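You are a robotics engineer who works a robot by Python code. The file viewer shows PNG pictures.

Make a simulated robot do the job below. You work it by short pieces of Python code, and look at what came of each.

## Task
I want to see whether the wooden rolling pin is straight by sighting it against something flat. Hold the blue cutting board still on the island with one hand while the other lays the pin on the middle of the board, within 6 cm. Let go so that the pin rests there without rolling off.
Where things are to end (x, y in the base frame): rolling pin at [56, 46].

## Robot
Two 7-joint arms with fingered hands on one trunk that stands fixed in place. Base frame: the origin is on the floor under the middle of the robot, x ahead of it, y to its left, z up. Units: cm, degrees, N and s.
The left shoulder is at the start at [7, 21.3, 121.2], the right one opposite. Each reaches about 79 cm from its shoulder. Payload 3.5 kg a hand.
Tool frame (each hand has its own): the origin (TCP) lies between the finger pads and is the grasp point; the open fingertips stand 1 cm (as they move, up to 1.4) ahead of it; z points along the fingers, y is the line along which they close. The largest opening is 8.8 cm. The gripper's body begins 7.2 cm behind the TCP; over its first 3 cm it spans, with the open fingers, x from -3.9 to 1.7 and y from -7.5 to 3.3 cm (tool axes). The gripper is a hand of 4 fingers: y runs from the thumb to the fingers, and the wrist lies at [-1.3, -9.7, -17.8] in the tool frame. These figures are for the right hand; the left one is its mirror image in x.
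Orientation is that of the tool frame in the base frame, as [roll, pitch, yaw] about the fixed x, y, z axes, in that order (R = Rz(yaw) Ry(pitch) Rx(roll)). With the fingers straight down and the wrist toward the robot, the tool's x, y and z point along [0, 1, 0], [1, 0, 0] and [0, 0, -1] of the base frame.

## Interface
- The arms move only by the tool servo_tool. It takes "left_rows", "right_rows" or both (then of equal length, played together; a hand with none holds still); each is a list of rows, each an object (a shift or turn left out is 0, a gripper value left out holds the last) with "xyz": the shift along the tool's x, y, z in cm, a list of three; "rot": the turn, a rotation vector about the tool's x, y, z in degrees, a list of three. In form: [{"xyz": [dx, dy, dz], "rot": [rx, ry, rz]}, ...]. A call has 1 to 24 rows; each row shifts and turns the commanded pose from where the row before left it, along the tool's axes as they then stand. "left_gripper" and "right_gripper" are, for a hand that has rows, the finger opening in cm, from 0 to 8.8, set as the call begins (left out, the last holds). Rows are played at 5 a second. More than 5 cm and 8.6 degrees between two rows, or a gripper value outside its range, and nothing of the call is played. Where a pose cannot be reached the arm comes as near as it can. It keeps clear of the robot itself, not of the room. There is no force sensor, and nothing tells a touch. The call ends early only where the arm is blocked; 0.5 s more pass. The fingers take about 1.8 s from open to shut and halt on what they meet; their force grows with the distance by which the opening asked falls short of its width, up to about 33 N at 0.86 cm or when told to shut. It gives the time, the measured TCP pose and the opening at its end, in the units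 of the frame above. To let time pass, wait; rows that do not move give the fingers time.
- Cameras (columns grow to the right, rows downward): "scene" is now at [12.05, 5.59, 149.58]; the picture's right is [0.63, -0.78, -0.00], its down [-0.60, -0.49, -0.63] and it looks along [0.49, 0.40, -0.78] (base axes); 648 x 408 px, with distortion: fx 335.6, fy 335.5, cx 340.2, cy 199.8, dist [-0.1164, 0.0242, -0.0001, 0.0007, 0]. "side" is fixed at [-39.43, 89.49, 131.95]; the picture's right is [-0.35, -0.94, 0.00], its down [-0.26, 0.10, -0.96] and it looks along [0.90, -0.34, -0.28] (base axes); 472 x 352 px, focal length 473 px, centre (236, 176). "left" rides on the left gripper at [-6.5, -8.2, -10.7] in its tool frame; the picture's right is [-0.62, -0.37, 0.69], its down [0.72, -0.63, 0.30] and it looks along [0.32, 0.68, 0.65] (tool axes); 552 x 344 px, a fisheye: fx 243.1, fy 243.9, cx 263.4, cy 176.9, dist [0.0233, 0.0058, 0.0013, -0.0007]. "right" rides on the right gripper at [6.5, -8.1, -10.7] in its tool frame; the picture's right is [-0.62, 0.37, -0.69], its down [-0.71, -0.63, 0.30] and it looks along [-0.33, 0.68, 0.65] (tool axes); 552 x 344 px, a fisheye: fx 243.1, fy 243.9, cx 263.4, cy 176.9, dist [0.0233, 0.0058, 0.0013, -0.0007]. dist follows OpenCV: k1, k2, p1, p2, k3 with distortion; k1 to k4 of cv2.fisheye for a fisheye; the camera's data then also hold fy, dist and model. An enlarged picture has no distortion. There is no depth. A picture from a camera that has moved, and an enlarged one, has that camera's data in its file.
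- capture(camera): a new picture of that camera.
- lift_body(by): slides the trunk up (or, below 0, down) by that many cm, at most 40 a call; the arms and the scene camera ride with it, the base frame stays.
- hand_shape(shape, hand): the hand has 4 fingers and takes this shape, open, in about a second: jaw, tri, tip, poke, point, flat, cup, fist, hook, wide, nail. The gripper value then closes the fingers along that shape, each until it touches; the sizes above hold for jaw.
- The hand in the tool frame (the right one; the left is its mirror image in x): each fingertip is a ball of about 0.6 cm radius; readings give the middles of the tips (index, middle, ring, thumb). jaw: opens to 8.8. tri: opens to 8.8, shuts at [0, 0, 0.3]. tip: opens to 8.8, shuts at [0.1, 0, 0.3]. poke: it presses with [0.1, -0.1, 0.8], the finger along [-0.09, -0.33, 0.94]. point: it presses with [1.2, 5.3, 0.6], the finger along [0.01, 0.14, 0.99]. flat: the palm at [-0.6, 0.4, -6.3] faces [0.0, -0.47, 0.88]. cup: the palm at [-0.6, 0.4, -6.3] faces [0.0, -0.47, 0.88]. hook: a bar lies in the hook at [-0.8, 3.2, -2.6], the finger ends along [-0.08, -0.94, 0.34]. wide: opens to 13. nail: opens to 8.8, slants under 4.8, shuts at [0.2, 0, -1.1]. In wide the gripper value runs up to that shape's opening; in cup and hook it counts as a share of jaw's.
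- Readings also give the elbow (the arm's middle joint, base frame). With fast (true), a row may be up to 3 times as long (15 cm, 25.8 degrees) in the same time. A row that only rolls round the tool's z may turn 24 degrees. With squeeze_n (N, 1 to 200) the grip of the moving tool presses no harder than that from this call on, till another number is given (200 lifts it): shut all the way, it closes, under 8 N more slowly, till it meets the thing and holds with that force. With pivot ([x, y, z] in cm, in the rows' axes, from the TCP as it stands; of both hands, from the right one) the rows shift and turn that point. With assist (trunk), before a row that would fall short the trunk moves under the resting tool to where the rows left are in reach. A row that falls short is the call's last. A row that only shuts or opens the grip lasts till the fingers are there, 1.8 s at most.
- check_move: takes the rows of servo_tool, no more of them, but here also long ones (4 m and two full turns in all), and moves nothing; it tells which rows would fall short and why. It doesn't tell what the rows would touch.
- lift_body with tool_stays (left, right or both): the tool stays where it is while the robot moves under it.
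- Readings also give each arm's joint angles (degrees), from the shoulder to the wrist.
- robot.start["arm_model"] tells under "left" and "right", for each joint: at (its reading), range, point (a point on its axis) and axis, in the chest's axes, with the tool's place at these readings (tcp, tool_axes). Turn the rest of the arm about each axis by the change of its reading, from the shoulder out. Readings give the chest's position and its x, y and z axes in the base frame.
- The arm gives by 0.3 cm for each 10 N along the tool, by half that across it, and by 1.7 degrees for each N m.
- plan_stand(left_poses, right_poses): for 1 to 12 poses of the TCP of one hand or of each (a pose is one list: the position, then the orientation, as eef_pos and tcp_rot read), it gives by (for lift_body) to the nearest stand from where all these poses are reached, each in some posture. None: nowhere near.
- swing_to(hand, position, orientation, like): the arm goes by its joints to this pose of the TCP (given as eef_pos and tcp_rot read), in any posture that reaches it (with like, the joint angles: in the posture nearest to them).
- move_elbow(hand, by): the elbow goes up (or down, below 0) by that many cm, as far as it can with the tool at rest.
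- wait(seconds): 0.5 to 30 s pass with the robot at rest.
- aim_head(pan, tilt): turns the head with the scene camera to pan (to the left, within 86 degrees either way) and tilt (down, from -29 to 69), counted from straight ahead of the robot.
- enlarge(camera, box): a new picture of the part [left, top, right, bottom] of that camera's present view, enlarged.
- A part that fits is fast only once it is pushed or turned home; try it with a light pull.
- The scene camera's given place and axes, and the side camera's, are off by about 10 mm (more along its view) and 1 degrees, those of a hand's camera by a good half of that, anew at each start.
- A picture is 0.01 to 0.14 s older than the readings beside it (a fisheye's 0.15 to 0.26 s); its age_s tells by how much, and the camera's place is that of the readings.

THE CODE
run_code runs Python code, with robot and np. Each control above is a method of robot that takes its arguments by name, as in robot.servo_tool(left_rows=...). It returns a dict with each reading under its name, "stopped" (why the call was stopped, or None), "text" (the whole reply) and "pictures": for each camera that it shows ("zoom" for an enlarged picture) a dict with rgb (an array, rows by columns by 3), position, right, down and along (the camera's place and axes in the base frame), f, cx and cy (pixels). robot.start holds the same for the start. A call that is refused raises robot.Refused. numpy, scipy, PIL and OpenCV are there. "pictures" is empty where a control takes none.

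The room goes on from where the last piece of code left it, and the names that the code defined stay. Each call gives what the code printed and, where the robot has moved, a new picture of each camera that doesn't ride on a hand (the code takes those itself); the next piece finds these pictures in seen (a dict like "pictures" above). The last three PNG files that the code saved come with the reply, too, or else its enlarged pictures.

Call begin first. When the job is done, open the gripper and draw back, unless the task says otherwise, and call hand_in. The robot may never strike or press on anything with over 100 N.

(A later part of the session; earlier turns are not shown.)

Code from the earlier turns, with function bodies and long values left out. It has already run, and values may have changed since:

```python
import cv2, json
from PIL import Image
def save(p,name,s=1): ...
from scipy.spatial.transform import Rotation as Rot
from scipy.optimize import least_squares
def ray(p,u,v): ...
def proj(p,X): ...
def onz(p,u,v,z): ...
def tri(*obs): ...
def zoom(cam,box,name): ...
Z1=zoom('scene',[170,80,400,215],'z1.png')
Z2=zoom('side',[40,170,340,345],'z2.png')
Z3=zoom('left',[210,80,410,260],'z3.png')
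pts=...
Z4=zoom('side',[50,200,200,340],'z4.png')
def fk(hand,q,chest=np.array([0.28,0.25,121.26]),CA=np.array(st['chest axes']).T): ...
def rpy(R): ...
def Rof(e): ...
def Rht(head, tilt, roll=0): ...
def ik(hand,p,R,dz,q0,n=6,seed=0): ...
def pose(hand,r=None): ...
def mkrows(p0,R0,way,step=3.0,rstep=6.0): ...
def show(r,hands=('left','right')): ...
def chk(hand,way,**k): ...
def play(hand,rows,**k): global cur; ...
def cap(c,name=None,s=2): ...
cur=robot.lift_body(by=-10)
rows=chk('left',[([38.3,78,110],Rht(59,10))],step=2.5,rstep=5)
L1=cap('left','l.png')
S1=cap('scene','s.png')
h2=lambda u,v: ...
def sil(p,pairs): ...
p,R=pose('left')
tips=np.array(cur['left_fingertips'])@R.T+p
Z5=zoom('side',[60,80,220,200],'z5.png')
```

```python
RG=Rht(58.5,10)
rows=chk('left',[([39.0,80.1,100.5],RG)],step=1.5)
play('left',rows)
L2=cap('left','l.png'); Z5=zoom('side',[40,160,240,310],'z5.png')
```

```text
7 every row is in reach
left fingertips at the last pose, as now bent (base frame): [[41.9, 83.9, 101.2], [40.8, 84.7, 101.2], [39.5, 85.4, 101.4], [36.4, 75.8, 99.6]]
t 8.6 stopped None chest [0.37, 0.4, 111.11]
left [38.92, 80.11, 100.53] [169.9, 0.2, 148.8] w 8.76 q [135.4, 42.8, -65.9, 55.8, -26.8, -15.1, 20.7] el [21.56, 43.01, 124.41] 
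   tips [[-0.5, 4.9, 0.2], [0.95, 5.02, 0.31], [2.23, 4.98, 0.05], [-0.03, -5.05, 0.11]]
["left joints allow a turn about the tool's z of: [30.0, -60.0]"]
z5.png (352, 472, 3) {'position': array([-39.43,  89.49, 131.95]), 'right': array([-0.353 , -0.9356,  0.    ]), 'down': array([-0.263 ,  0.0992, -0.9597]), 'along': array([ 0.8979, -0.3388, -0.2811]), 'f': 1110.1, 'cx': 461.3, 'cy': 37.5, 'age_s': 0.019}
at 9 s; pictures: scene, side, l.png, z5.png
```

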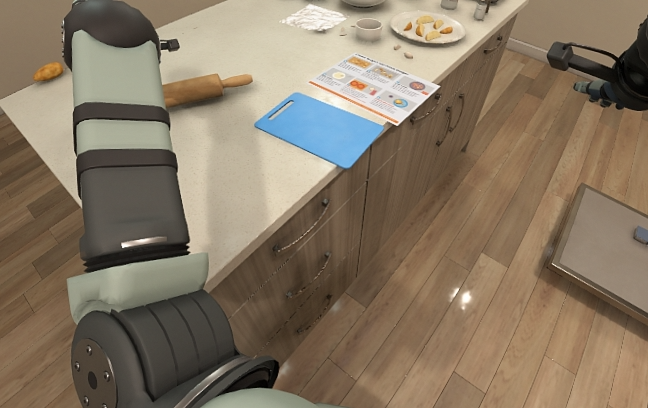

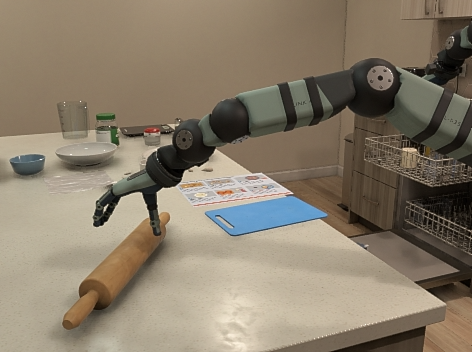

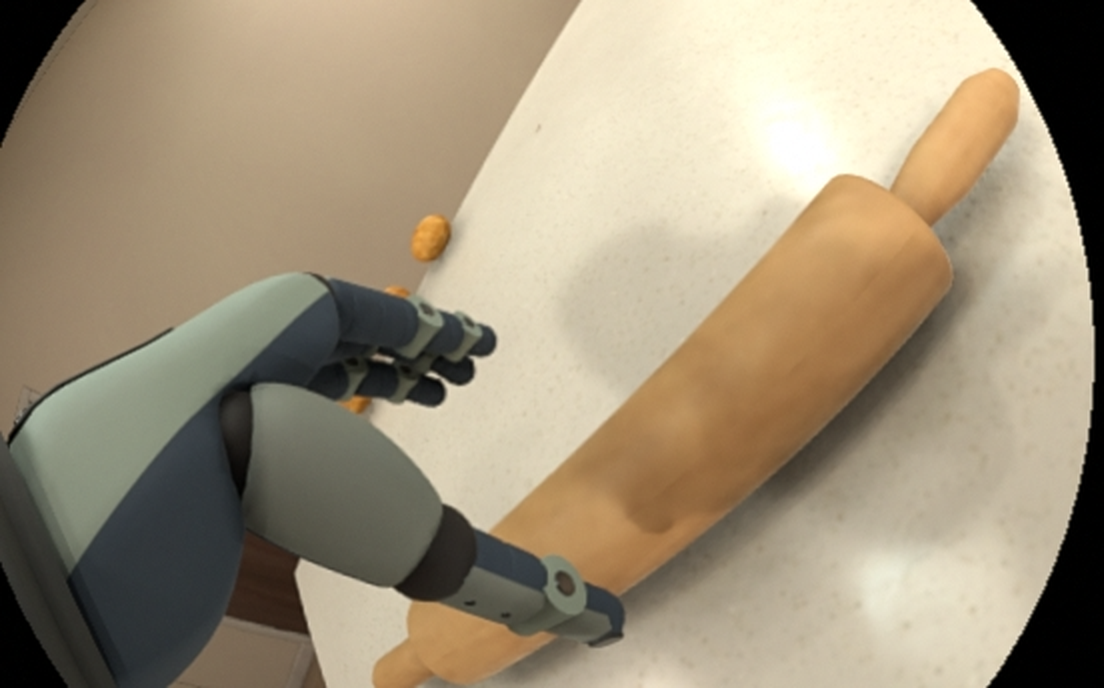

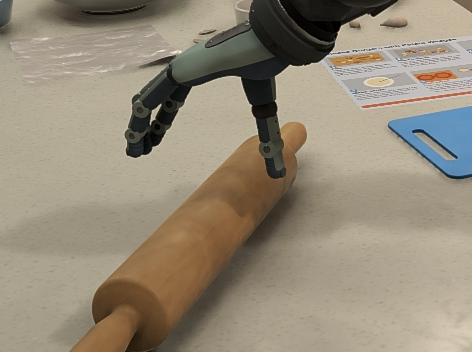

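```python
sil(L2,[(h2(828,183),h2(950,283)),(h2(680,345),h2(790,457)),(h2(550,472),h2(640,578))])
print(tri((L1,*h2(987,222)),(L2,*h2(1003,80))))
rows=chk('left',[([39.05,80.15,95.0],RG)],step=0.8)
play('left',rows)
L3=cap('left','l.png'); Z5=zoom('side',[40,160,240,310],'z5.png')
```

```text
[50.26 73.34 94.9 ] r 2.8
[43.13 77.74 94.9 ] r 2.85
[36.73 81.79 94.9 ] r 2.87
(array([56.99, 68.85, 95.33]), [0.02, 0.02])
7 every row is in reach
left fingertips at the last pose, as now bent (base frame): [[42.0, 84.0, 95.7], [40.9, 84.8, 95.6], [39.7, 85.5, 95.9], [36.5, 75.9, 94.1]]
t 10.5 stopped None chest [0.37, 0.4, 111.11]
left [39.08, 80.1, 95.06] [170.1, -0.2, 148.3] w 8.76 q [128.6, 45.6, -60.5, 56.3, -24.8, -9.5, 19.9] el [22.38, 44.07, 121.9] 
   tips [[-0.5, 4.9, 0.2], [0.95, 5.02, 0.31], [2.23, 4.98, 0.05], [-0.03, -5.05, 0.11]]
["left joints allow a turn about the tool's z of: [30.0, -60.0]"]
z5.png (352, 472, 3) {'position': array([-39.43,  89.49, 131.95]), 'right': array([-0.353 , -0.9356,  0.    ]), 'down': array([-0.263 ,  0.0992, -0.9597]), 'along': array([ 0.8979, -0.3388, -0.2811]), 'f': 1110.1, 'cx': 461.3, 'cy': 37.5, 'age_s': 0.038}
at 11 s; pictures: scene, side, l.png, z5.png
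```

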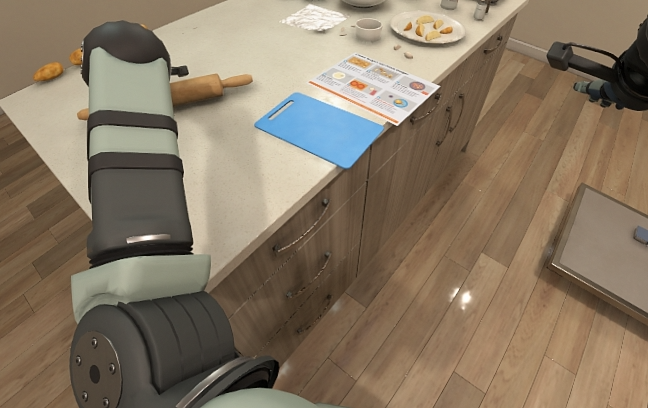

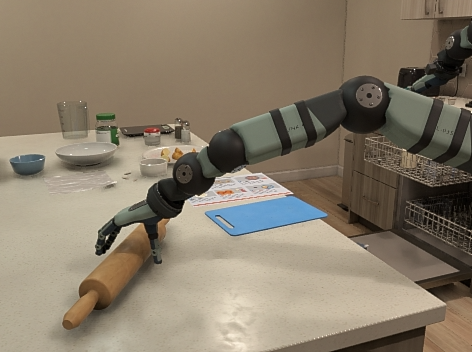

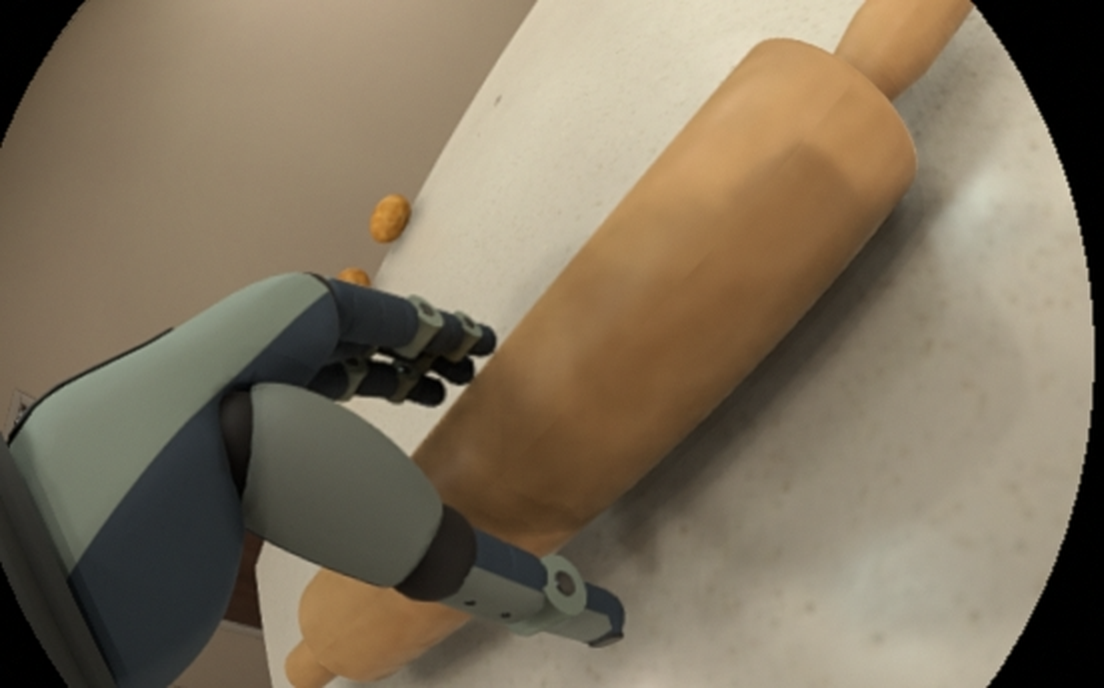

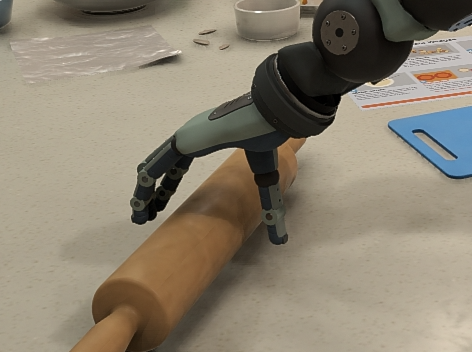

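```python
sil(L3,[(h2(755,48),h2(914,182)),(h2(580,250),h2(750,372))])
a=onz(seen['scene'],78,116,94.9); b=onz(seen['scene'],252,78.5,94.9); print(a.round(1),b.round(1),((a+b)/2).round(1))
Z0=[{'xyz':[0,0,0],'rot':[0,0,0]}]
play('left',Z0*3,left_gripper=6.8)
play('left',Z0*6,left_gripper=0)
L4=cap('left','l.png'); Z5=zoom('side',[40,160,240,310],'z5.png')
```

```text
[50.54 73.36 94.9 ] r 2.88
[44.01 77.42 94.9 ] r 2.92
[20.8 92.9 94.9] [56.5 70.  94.9] [38.7 81.4 94.9]
t 12.0 stopped None chest [0.37, 0.4, 111.11]
left [39.07, 80.1, 95.06] [170.1, -0.2, 148.3] w 6.87 q [128.6, 45.6, -60.6, 56.3, -24.8, -9.6, 19.9] el [22.38, 44.07, 121.9] 
   tips [[-0.43, 4.02, 0.32], [0.93, 4.03, 0.29], [2.31, 4.1, 0.03], [0.03, -4.02, 0.3]]
["left joints allow a turn about the tool's z of: [30.0, -60.0]"]
t 14.4 stopped None chest [0.34, 0.33, 111.11]
left [38.97, 80.0, 95.1] [170.0, -0.2, 148.2] w 3.97 q [128.6, 45.7, -60.6, 56.1, -24.9, -9.7, 19.8] el [22.69, 44.28, 121.74] 
   tips [[-0.54, 3.17, 0.3], [1.01, 3.26, 0.3], [2.29, 3.17, -0.01], [-0.05, -2.77, 0.28]]
["left joints allow a turn about the tool's z of: [30.0, -60.0]"]
z5.png (352, 472, 3) {'position': array([-39.43,  89.49, 131.95]), 'right': array([-0.353 , -0.9356,  0.    ]), 'down': array([-0.263 ,  0.0992, -0.9597]), 'along': array([ 0.8979, -0.3388, -0.2811]), 'f': 1110.1, 'cx': 461.3, 'cy': 37.5, 'age_s': 0.043}
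at 14 s; pictures: scene, side, l.png, z5.png
```

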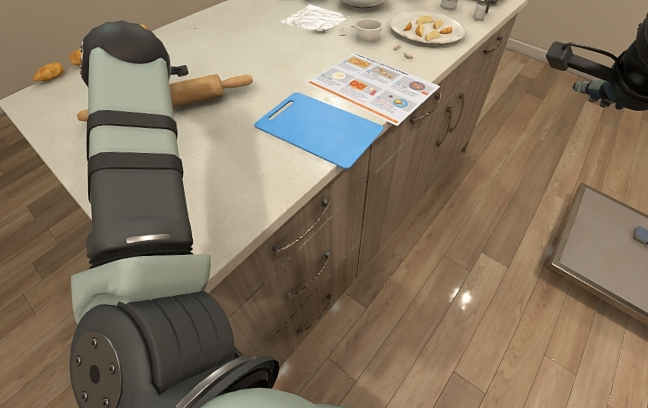

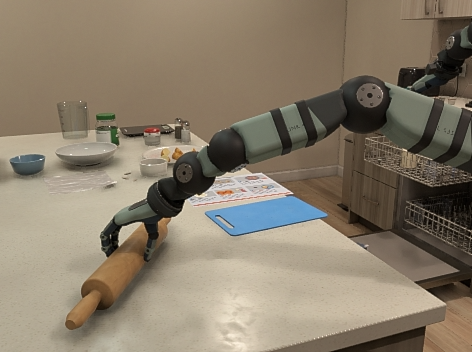

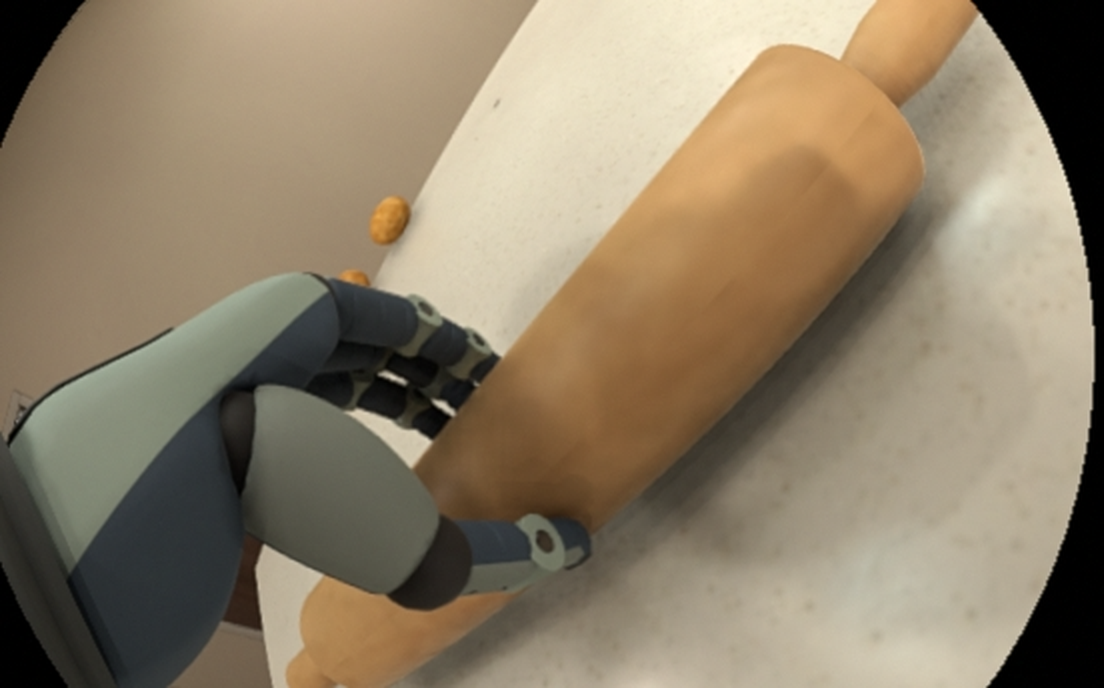

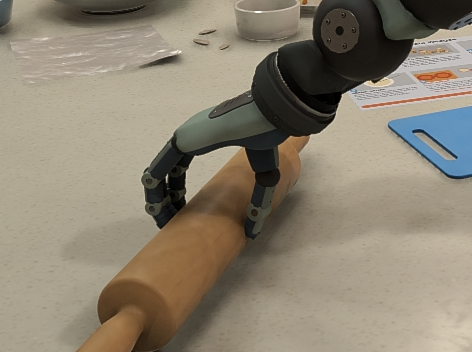

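```python
Z6=zoom('side',[90,205,180,275],'z6.png'); save(Z6,'z6.png',2)
p,R=pose('left'); tips=np.array(cur['left_fingertips'])@R.T+p; print(tips.round(2), proj(Z6,tips)*2)
Z7=zoom('left',[180,130,340,320],'z7.png'); print(proj(Z7,tips))
```

```text
z6.png (352, 472, 3) {'position': array([-39.43,  89.49, 131.95]), 'right': array([-0.353 , -0.9356,  0.    ]), 'down': array([-0.263 ,  0.0992, -0.9597]), 'along': array([ 0.8979, -0.3388, -0.2811]), 'f': 2378.7, 'cx': 743.9, 'cy': -145.8, 'age_s': 0.043}
[[41.1  82.41 95.35]
 [39.83 83.3  95.37]
 [38.67 83.86 95.67]
 [37.6  77.7  94.34]] [[267.25276697 449.47457092]
 [224.09735086 485.24519808]
 [197.71911954 502.17679608]
 [569.71152043 541.53213842]]
z7.png (552, 552, 3) {'position': array([ 39.49,  68.08, 104.46]), 'right': array([ 0.3947, -0.5345, -0.7473]), 'down': array([-0.9083, -0.1045, -0.405 ]), 'along': array([ 0.1383,  0.8386, -0.5268]), 'f': 621.1, 'cx': 286.8, 'cy': 125.4, 'age_s': 0.222}
[[278.82438751 151.86857045]
 [244.0014962  188.15855132]
 [210.27497716 218.38092644]
 [365.9163567  352.89043592]]
at 14 s; pictures: z6.png, z7.png
```

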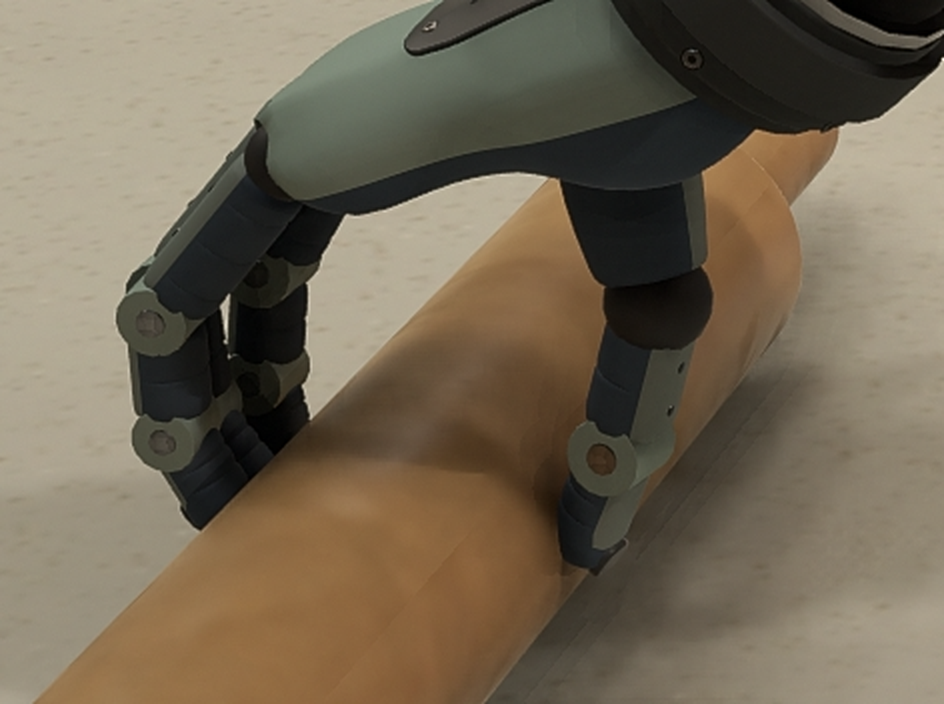

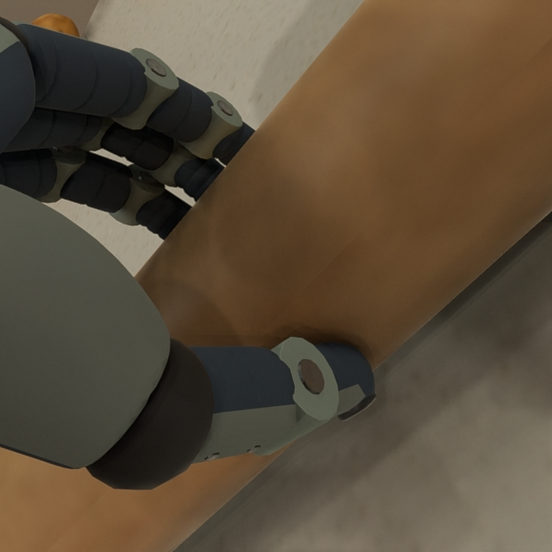

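```python
p,R=pose('left'); PG,RGm=p.copy(),R.copy()
play('left',mkrows(p,R,[(p+[0,0,2],R)],step=0.4))
L5=cap('left','l.png'); Z5=zoom('side',[40,190,240,340],'z5.png')
```

```text
t 15.9 stopped None chest [0.22, 0.14, 111.15]
left [39.02, 80.0, 97.54] [169.8, -0.1, 148.3] w 2.26 q [130.2, 44.3, -63.9, 55.5, -27.1, -11.1, 21.9] el [22.47, 43.92, 122.64] 
   tips [[-0.35, 1.5, 0.17], [0.92, 1.97, 0.29], [2.24, 1.84, -0.02], [-0.18, -0.22, -0.37]]
["left joints allow a turn about the tool's z of: [30.0, -60.0]"]
z5.png (352, 472, 3) {'position': array([-39.43,  89.49, 131.95]), 'right': array([-0.353 , -0.9356,  0.    ]), 'down': array([-0.263 ,  0.0992, -0.9597]), 'along': array([ 0.8979, -0.3388, -0.2811]), 'f': 1110.1, 'cx': 461.3, 'cy': -32.9, 'age_s': 0.025}
at 16 s; pictures: scene, side, l.png, z5.png
```

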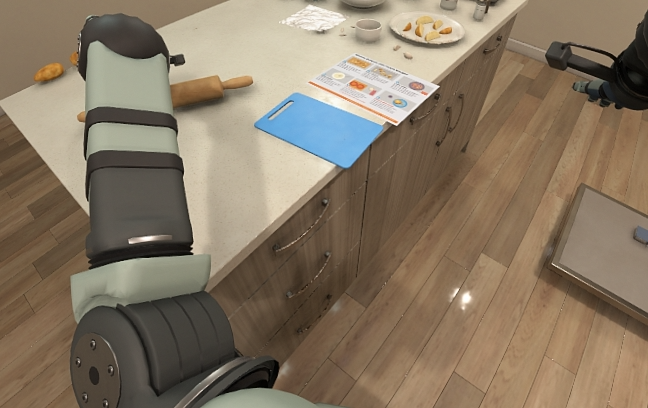

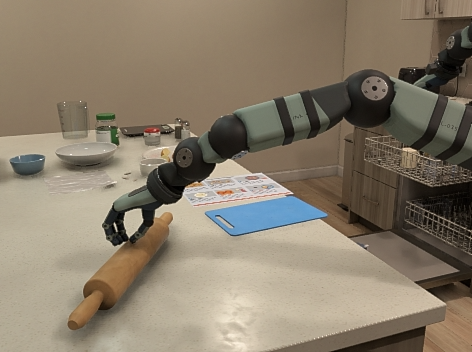

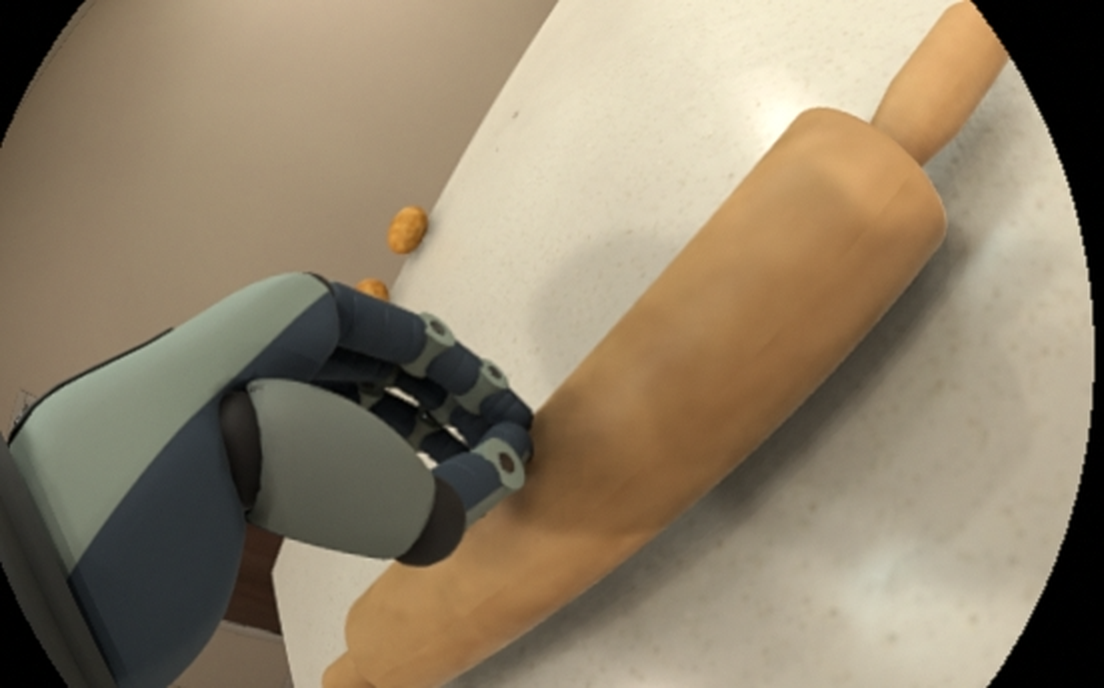

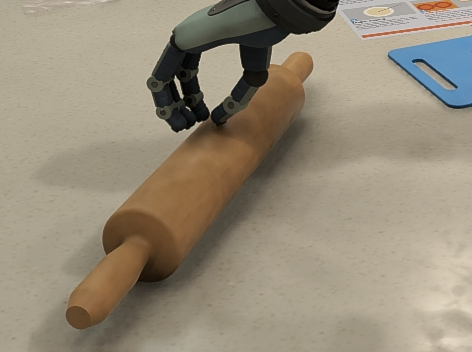

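```python
Z8=zoom('side',[90,195,180,265],'z8.png'); save(Z8,'z8.png',2); C8=cur
p,R=pose('left'); tips=np.array(cur['left_fingertips'])@R.T+p; print(tips.round(2), proj(Z8,tips)*2)
play('left',mkrows(p,R,[(p+[0,0,3],R)],step=1))
play('left',Z0*8,left_gripper=8.8)
L6=cap('left','l.png'); C9=cur
Z9=zoom('side',[50,190,200,340],'z9.png'); save(Z9,'z9.png',2)
p,R=pose('left'); tips=np.array(cur['left_fingertips'])@R.T+p; print(tips.round(2), proj(Z9,tips)*2)
```

```text
z8.png (352, 472, 3) {'position': array([-39.43,  89.49, 131.95]), 'right': array([-0.353 , -0.9356,  0.    ]), 'down': array([-0.263 ,  0.0992, -0.9597]), 'along': array([ 0.8979, -0.3388, -0.2811]), 'f': 2378.7, 'cx': 743.9, 'cy': -95.5, 'age_s': 0.036}
[[40.11 81.1  97.64]
 [39.28 82.18 97.61]
 [38.06 82.71 97.89]
 [39.03 79.67 97.86]] [[341.04144517 442.78130201]
 [284.59109091 471.62337827]
 [260.29274922 488.55457233]
 [431.782738   442.69645134]]
t 17.5 stopped None chest [0.42, 0.31, 111.11]
left [38.99, 80.14, 100.11] [170.1, -0.2, 148.3] w 0.64 q [133.8, 43.3, -66.2, 54.5, -28.2, -14.8, 21.8] el [21.79, 43.46, 123.79] 
   tips [[-0.57, 0.82, 0.28], [0.9, 0.98, 0.38], [2.31, 1.49, -0.01], [0.04, -0.78, 0.2]]
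["left joints allow a turn about the tool's z of: [30.0, -60.0]"]
t 20.7 stopped None chest [0.42, 0.32, 111.11]
left [38.95, 80.14, 100.01] [170.1, -0.2, 148.4] w 8.45 q [133.7, 43.2, -66.2, 54.6, -28.1, -14.7, 21.7] el [21.79, 43.46, 123.79] 
   tips [[-0.65, 4.85, 0.16], [0.88, 4.99, 0.39], [2.33, 5.05, 0.12], [-0.03, -4.96, 0.08]]
["left joints allow a turn about the tool's z of: [30.0, -60.0]"]
z9.png (352, 472, 3) {'position': array([-39.43,  89.49, 131.95]), 'right': array([-0.353 , -0.9356,  0.    ]), 'down': array([-0.263 ,  0.0992, -0.9597]), 'along': array([ 0.8979, -0.3388, -0.2811]), 'f': 1110.1, 'cx': 496.5, 'cy': -32.9, 'age_s': 0.018}
[[ 42.02  83.89 100.68]
 [ 40.81  84.84 100.49]
 [ 39.59  85.61 100.77]
 [ 36.42  75.98  99.08]] [[370.17291536 146.8440479 ]
 [347.43881453 166.54945712]
 [328.07984484 174.22567571]
 [610.03278319 212.19544014]]
at 21 s; pictures: scene, side, z8.png, l.png, z9.png
```

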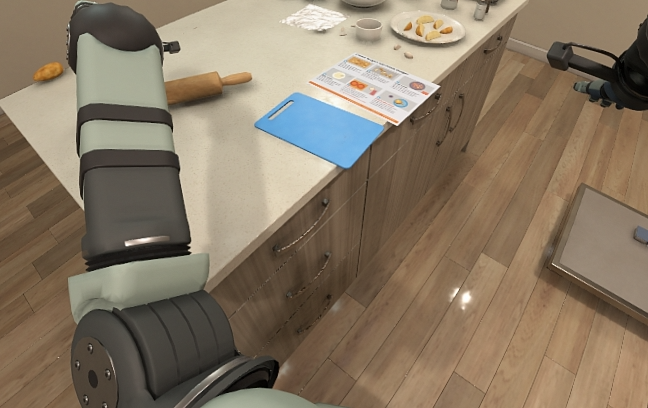

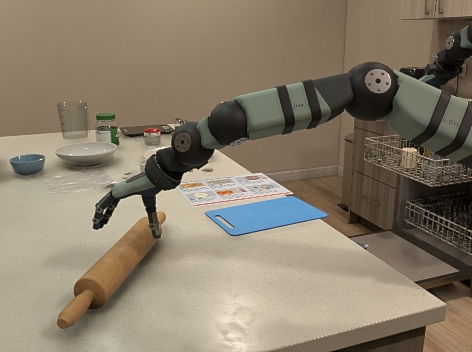

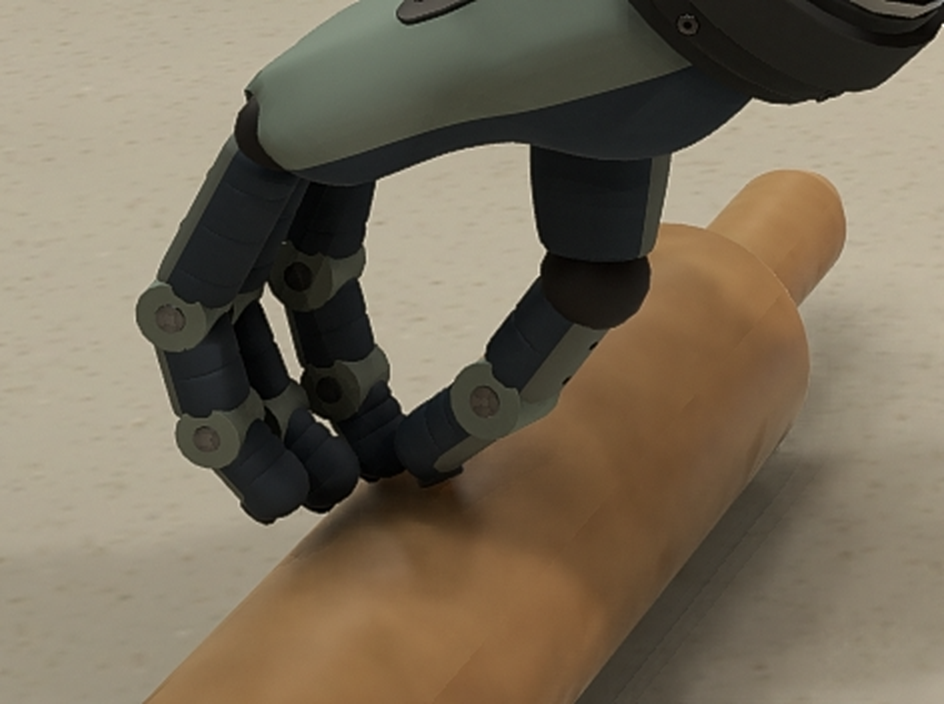

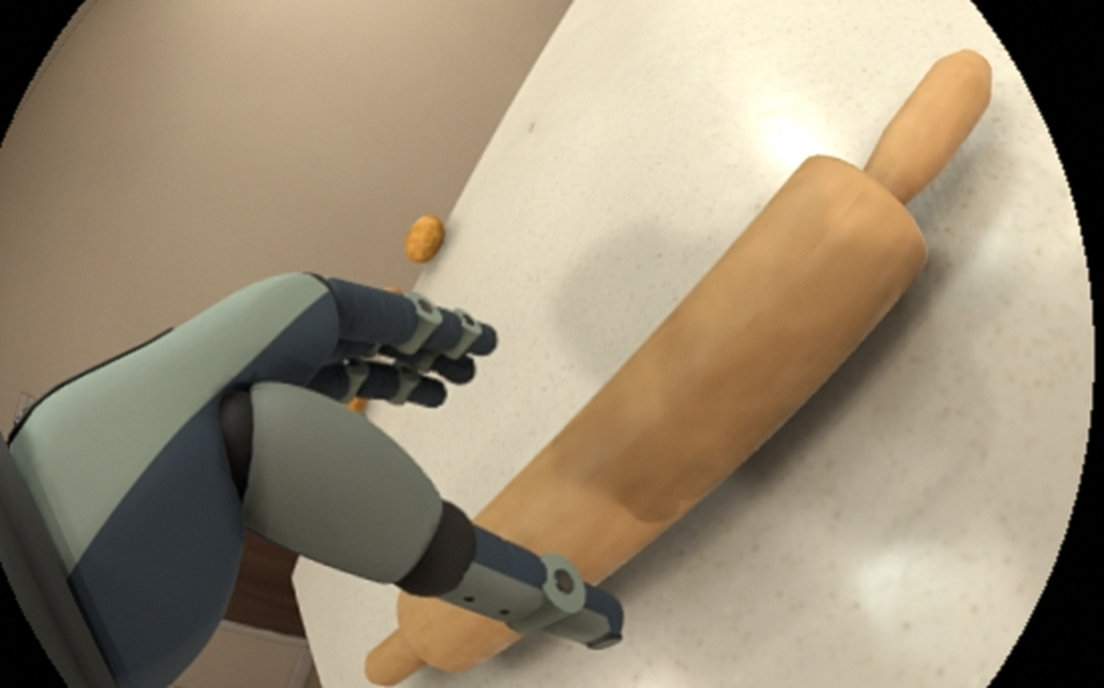

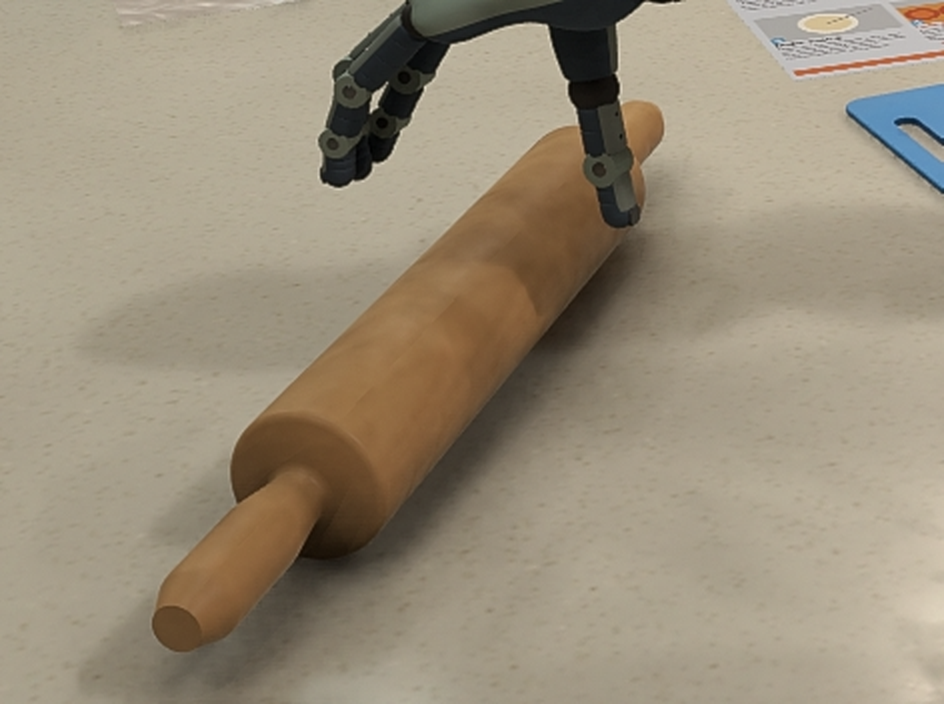

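```python
cur=robot.wait(seconds=1.5); show(cur,('left',))
Z10=zoom('side',[50,190,200,340],'z10.png')
L7=cap('left')
d=np.abs(Z10['rgb'].astype(float)-Z9['rgb'].astype(float)).mean(2); print('diff',d.mean(),(d>25).sum())
def woodmask(p):
    im=cv2.GaussianBlur(p['rgb'].astype(np.float32),(0,0),0.7)
    return ((im[...,0]-im[...,2])/(im[...,0]+1e-3)>0.36)&(im[...,0]>55)
vis=[]
for P in (Z10,L7):
    m=woodmask(P); im=P['rgb'].copy(); cs,_=cv2.findContours(m.astype(np.uint8),cv2.RETR_EXTERNAL,cv2.CHAIN_APPROX_NONE)
    im=cv2.resize(im,None,fx=2,fy=2)
    for c in cs:
        for q in c[:,0]: im[q[1]*2,q[0]*2]=(0,255,0)
    vis.append(im)
Image.fromarray(vis[0]).save('a.png');Image.fromarray(vis[1]).save('b.png')
```

```text
t 22.2 stopped None chest [0.42, 0.32, 111.11]
left [38.95, 80.14, 100.01] [170.1, -0.2, 148.4] w 8.45 q [133.7, 43.2, -66.2, 54.6, -28.1, -14.7, 21.7] el [21.79, 43.46, 123.79] 
   tips [[-0.65, 4.85, 0.16], [0.88, 4.99, 0.39], [2.33, 5.05, 0.12], [-0.03, -4.96, 0.08]]
z10.png (352, 472, 3) {'position': array([-39.43,  89.49, 131.95]), 'right': array([-0.353 , -0.9356,  0.    ]), 'down': array([-0.263 ,  0.0992, -0.9597]), 'along': array([ 0.8979, -0.3388, -0.2811]), 'f': 1110.1, 'cx': 496.5, 'cy': -32.9, 'age_s': 0.019}
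diff 0.8156298151001541 4
at 22 s; pictures: scene, side, z10.png, a.png, b.png
```

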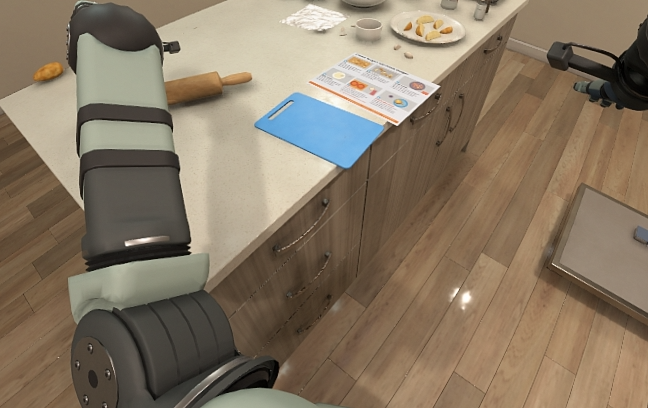

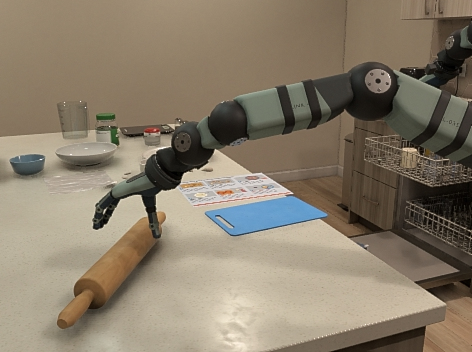

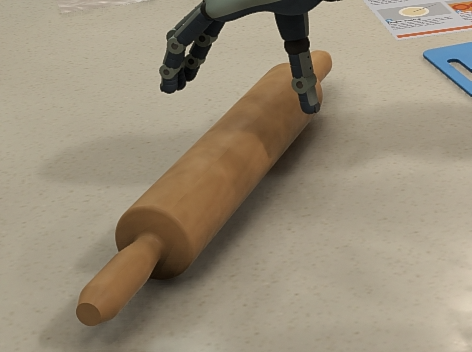

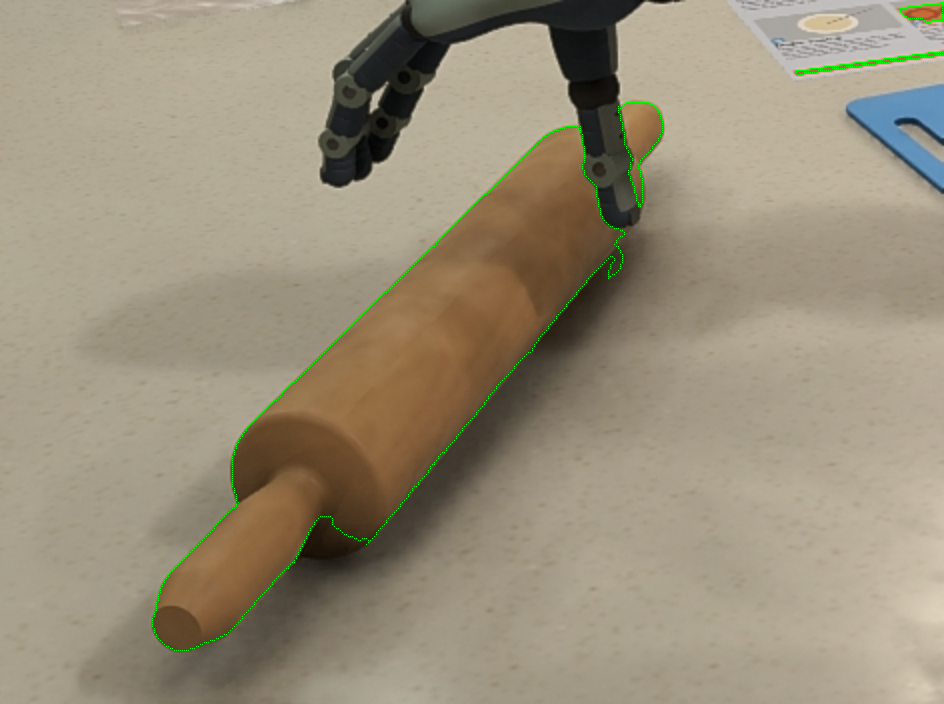

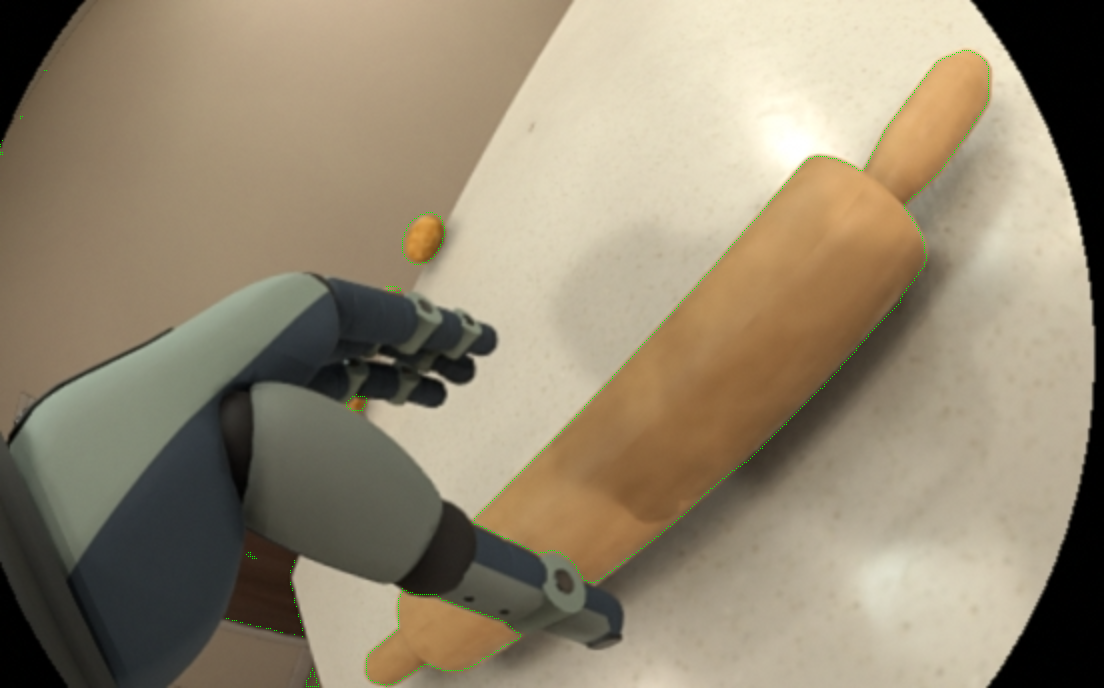

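```python
def corr(p,c):
    q=dict(p); A=np.stack([p['right'],p['down'],p['along']],1).astype(float)
    q['position']=np.array(p['position'])+A@c[:3]
    A=A@Rot.from_rotvec(np.radians(c[3:])).as_matrix()
    q['right'],q['down'],q['along']=A.T; return q
def tipsof(r,h='left'):
    p,R=pose(h,r); return np.array(r[h+'_fingertips'])@R.T+p
t8=tipsof(C8); t9=tipsof(C9)
known=[('side',Z8,t8[2],h2(275,484),1),('side',Z8,t8[1],h2(322,472),1),('side',Z8,t8[3],h2(428,446),1),
       ('side',Z9,t9[2],h2(338,170),1),('side',Z9,t9[0],h2(378,146),1),('side',Z9,t9[3],h2(619,209),1),
       ('left',L7,t9[0],h2(482,340),1),('left',L7,t9[1],h2(460,369),1),('left',L7,t9[2],h2(432,392),1),('left',L7,t9[3],h2(603,618),1)]
names=['A','B','C','D','sheet1','sheet2']
pobs=[(c,Z,k,q) for k in names for c,Z,q in zip(('scene','side','left'),(Z1,Z2,Z3),pts[k])]
pobs+=[('scene',S1,k,h2(*q)) for k,q in zip(names,[(506,249),(590,182),(770,253),(698,340),(615,165),(795,252)])]
ends=[(0,1,'left',L1,h2(987,222)),(0,-1,'left',L1,h2(492,666)),(0,1,'left',L2,h2(1003,80)),(0,-1,'side',Z4,(91,313)),(0,1,'scene',Z1,(257,111)),(0,1,'left',Z3,(77,430)),(0,1,'scene',S1,h2(503,157)),(0,1,'side',Z4,(338,42)),
      (1,-1,'side',Z9,h2(177,628)),(1,1,'left',L7,h2(975,62)),(1,-1,'left',L7,h2(380,670))]
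def edgepts(P,segs):
    m=woodmask(P); cs,_=cv2.findContours(m.astype(np.uint8),cv2.RETR_LIST,cv2.CHAIN_APPROX_NONE); c=np.concatenate(cs)[:,0].astype(float)
    return [c[np.argmin(np.linalg.norm(c-np.array(s),axis=1))] for s in segs]
sils=[]
for s,c,P,sg in [(0,'left',L1,[h2(830,328),h2(720,441),h2(600,543),h2(905,402),h2(781,523),h2(650,618)]),
                 (0,'left',L2,[h2(800,214),h2(680,345),h2(550,472),h2(920,322),h2(790,457),h2(640,578)]),
                 (0,'left',L3,[h2(720,88),h2(580,250),h2(450,410),h2(870,238),h2(750,372),h2(620,500)]),
                 (0,'side',Z4,[(150,183),(210,124),(270,62),(220,236),(270,172),(310,124)]),
                 (1,'side',Z10,[h2(290,382),h2(410,268),h2(520,160),h2(410,492),h2(500,385),h2(580,290)]),
                 (1,'left',L7,[h2(780,190),h2(650,337),h2(520,477),h2(890,312),h2(770,440),h2(630,556)])]:
    sils+=[(s,c,P,q) for q in edgepts(P,sg)]
def unpack(x):
    return dict(side=x[0:6],left=x[6:12],scene=x[12:18]),x[18:24].reshape(2,3),x[24],x[25],x[26],x[27],x[28:].reshape(-1,2)
def res(x,v=False):
    C,pin,r,hl,zc,tb,P=unpack(x); out=[]
    for k,s in (('side',1),('left',.55),('scene',1)): out+=list(C[k][:3]/(0.7*s))+list(C[k][3:]/(0.7*s))
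    def rr(c,Z,X,q,sg):
        o,d=ray(corr(Z,C[c]),*q); e=np.cross(X-o,d)
        if v: print(c,np.round(X,1),np.linalg.norm(e).round(2))
        return list(e/sg)
    for c,Z,X,q,w in known: out+=rr(c,Z,X,q,0.2)
    for c,Z,k,q in pobs:
        i=names.index(k); out+=rr(c,Z,np.r_[P[i],zc+(tb if i<4 else 0.02)],q,0.15)
    ax=lambda s:(np.r_[pin[s,:2],zc+r],np.array([np.cos(np.radians(pin[s,2])),np.sin(np.radians(pin[s,2])),0]))
    for s,sg,c,Z,q in ends:
        a,u=ax(s); out+=rr(c,Z,a+sg*hl*u,q,0.25)
    for s,c,Z,q in sils:
        a,u=ax(s); o,d=ray(corr(Z,C[c]),*q); n=np.cross(d,u); n/=np.linalg.norm(n); out.append((abs((a-o)@n)-r)/0.08)
    return np.array(out)
x0=np.r_[np.zeros(18),38.8,80.3,-31.5,39.3,81,-32,2.8,21,92,0.6,46,58.3,61.6,59.8,63.8,34.7,48.3,33.1,66.9,60.7,66.2,33.1]
sol=least_squares(res,x0); CC,PIN,RAD,HL,ZC,TB,PP=unpack(sol.x); res(sol.x,True)
print(sol.cost,{k:v.round(2) for k,v in CC.items()},PIN.round(2),RAD,HL,ZC,TB,PP.round(2),PP[:4].mean(0),sep='\n')
print(np.sqrt(np.diag(np.linalg.inv(sol.jac.T@sol.jac)))[18:28].round(2))
```

```text
side [38.1 82.7 97.9] 0.06
side [39.3 82.2 97.6] 0.36
side [39.  79.7 97.9] 0.35
side [ 39.6  85.6 100.8] 0.2
side [ 42.   83.9 100.7] 0.06
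side [36.4 76.  99.1] 0.09
left [ 42.   83.9 100.7] 0.1
left [ 40.8  84.8 100.5] 0.12
left [ 39.6  85.6 100.8] 0.13
left [36.4 76.  99.1] 0.16
scene [46.5 58.2 91.8] 0.2
side [46.5 58.2 91.8] 0.23
left [46.5 58.2 91.8] 0.21
scene [62.1 59.8 91.8] 0.02
side [62.1 59.8 91.8] 0.08
left [62.1 59.8 91.8] 0.11
scene [64.5 34.6 91.8] 0.19
side [64.5 34.6 91.8] 0.19
left [64.5 34.6 91.8] 0.05
scene [48.8 33.  91.8] 0.18
side [48.8 33.  91.8] 0.08
left [48.8 33.  91.8] 0.14
scene [67.4 60.6 91.5] 0.19
side [67.4 60.6 91.5] 0.12
left [67.4 60.6 91.5] 0.17
scene [66.8 33.  91.5] 0.08
side [66.8 33.  91.5] 0.06
left [66.8 33.  91.5] 0.04
scene [46.5 58.2 91.8] 0.19
scene [62.1 59.8 91.8] 0.14
scene [64.5 34.6 91.8] 0.09
scene [48.8 33.  91.8] 0.19
scene [67.4 60.6 91.5] 0.09
scene [66.8 33.  91.5] 0.11
left [57.  69.7 94.2] 0.23
left [21.5 91.7 94.2] 0.24
left [57.  69.7 94.2] 0.24
side [21.5 91.7 94.2] 0.1
scene [57.  69.7 94.2] 0.08
left [57.  69.7 94.2] 0.02
scene [57.  69.7 94.2] 0.11
side [57.  69.7 94.2] 0.32
side [22.2 92.4 94.2] 0.09
left [57.7 70.3 94.2] 0.16
left [22.2 92.4 94.2] 0.07
29.243998363800063
{'side': array([-0.1 , -0.33, -0.45, -0.37,  0.05,  0.64]), 'left': array([ 0.64,  0.01,  1.15, -0.05, -0.22,  0.18]), 'scene': array([-0.02,  0.02,  0.41, -0.24,  0.37,  0.21])}
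[[ 39.26  80.68 -31.74]
 [ 39.93  81.35 -31.84]]
2.7517873421597576
20.884364895488474
91.49603248694268
0.3178201143535413
[[46.48 58.2 ]
 [62.09 59.79]
 [64.47 34.64]
 [48.85 33.  ]
 [67.44 60.57]
 [66.78 32.97]]
[55.47098654 46.40553325]
[0.19 0.11 0.27 0.23 0.15 0.31 0.02 0.15 0.14 0.12]
at 22 s; pictures: none, as the robot has not moved
```

```python
for t in (6,8):
    RG=Rht(58.2,t); G=np.array([39.93,81.35,93.5])-0.45*RG[:,0]
    print(t,G); rows=chk('left',[([G[0],G[1],99.5],RG),(G,RG)],step=0.8,rstep=2)
    print(ik('left',G,RG,-10.15,cur['left_joint angles'],2))
```

```text
6 [40.31245171 81.11286989 93.5       ]
11 every row is in reach
left fingertips at the last pose, as now bent (base frame): [[43.5, 84.9, 93.8], [42.3, 85.8, 93.6], [41.1, 86.5, 93.9], [37.8, 76.9, 92.9]]
(array([119.,  53., -53.,  37., -27., -21.,  26.]), 0.0, array([ 22.,  46., 117.]))
8 [40.31245171 81.11286989 93.5       ]
11 every row is in reach
left fingertips at the last pose, as now bent (base frame): [[43.6, 84.9, 94.0], [42.4, 85.8, 93.8], [41.1, 86.5, 94.1], [37.9, 76.9, 92.7]]
(array([117.,  51., -59.,  40., -31., -14.,  32.]), 0.0, array([ 23.,  46., 117.]))
at 22 s; pictures: scene, side
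```

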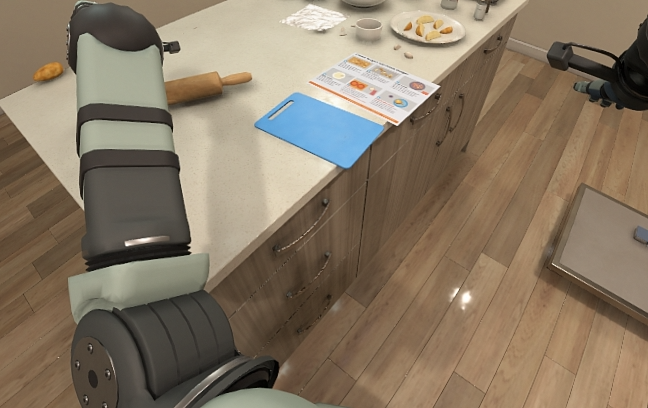

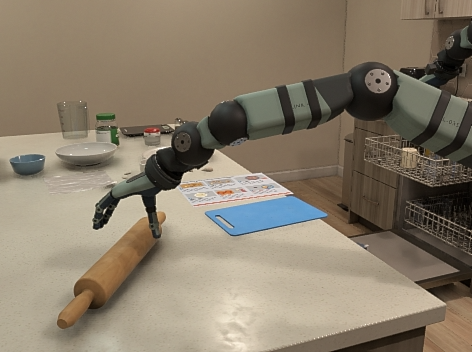

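```python
RG=Rht(58.2,7); G=np.array([40.25,81.05,93.5])
rows=chk('left',[([G[0],G[1],99.5],RG),(G,RG)],step=0.6,rstep=1.5)
play('left',rows)
L8=cap('left','l.png'); Z8b=zoom('side',[85,205,185,280],'z8.png'); save(Z8b,'z8.png',2)
```

```text
13 every row is in reach
left fingertips at the last pose, as now bent (base frame): [[43.5, 84.9, 93.9], [42.3, 85.8, 93.7], [41.1, 86.5, 94.0], [37.8, 76.9, 92.8]]
t 25.9 stopped None chest [0.43, 0.34, 111.11]
left [40.24, 81.08, 93.38] [172.9, -0.2, 148.1] w 8.45 q [121.7, 51.1, -54.9, 43.1, -25.7, -17.5, 23.1] el [22.0, 45.61, 118.73] 
   tips [[-0.65, 4.85, 0.16], [0.88, 4.99, 0.39], [2.33, 5.05, 0.12], [-0.03, -4.96, 0.08]]
["left joints allow a turn about the tool's z of: [20.0, -50.0]"]
z8.png (352, 472, 3) {'position': array([-39.43,  89.49, 131.95]), 'right': array([-0.353 , -0.9356,  0.    ]), 'down': array([-0.263 ,  0.0992, -0.9597]), 'along': array([ 0.8979, -0.3388, -0.2811]), 'f': 2220.1, 'cx': 710.0, 'cy': -136.1, 'age_s': 0.024}
at 26 s; pictures: scene, side, l.png, z8.png
```

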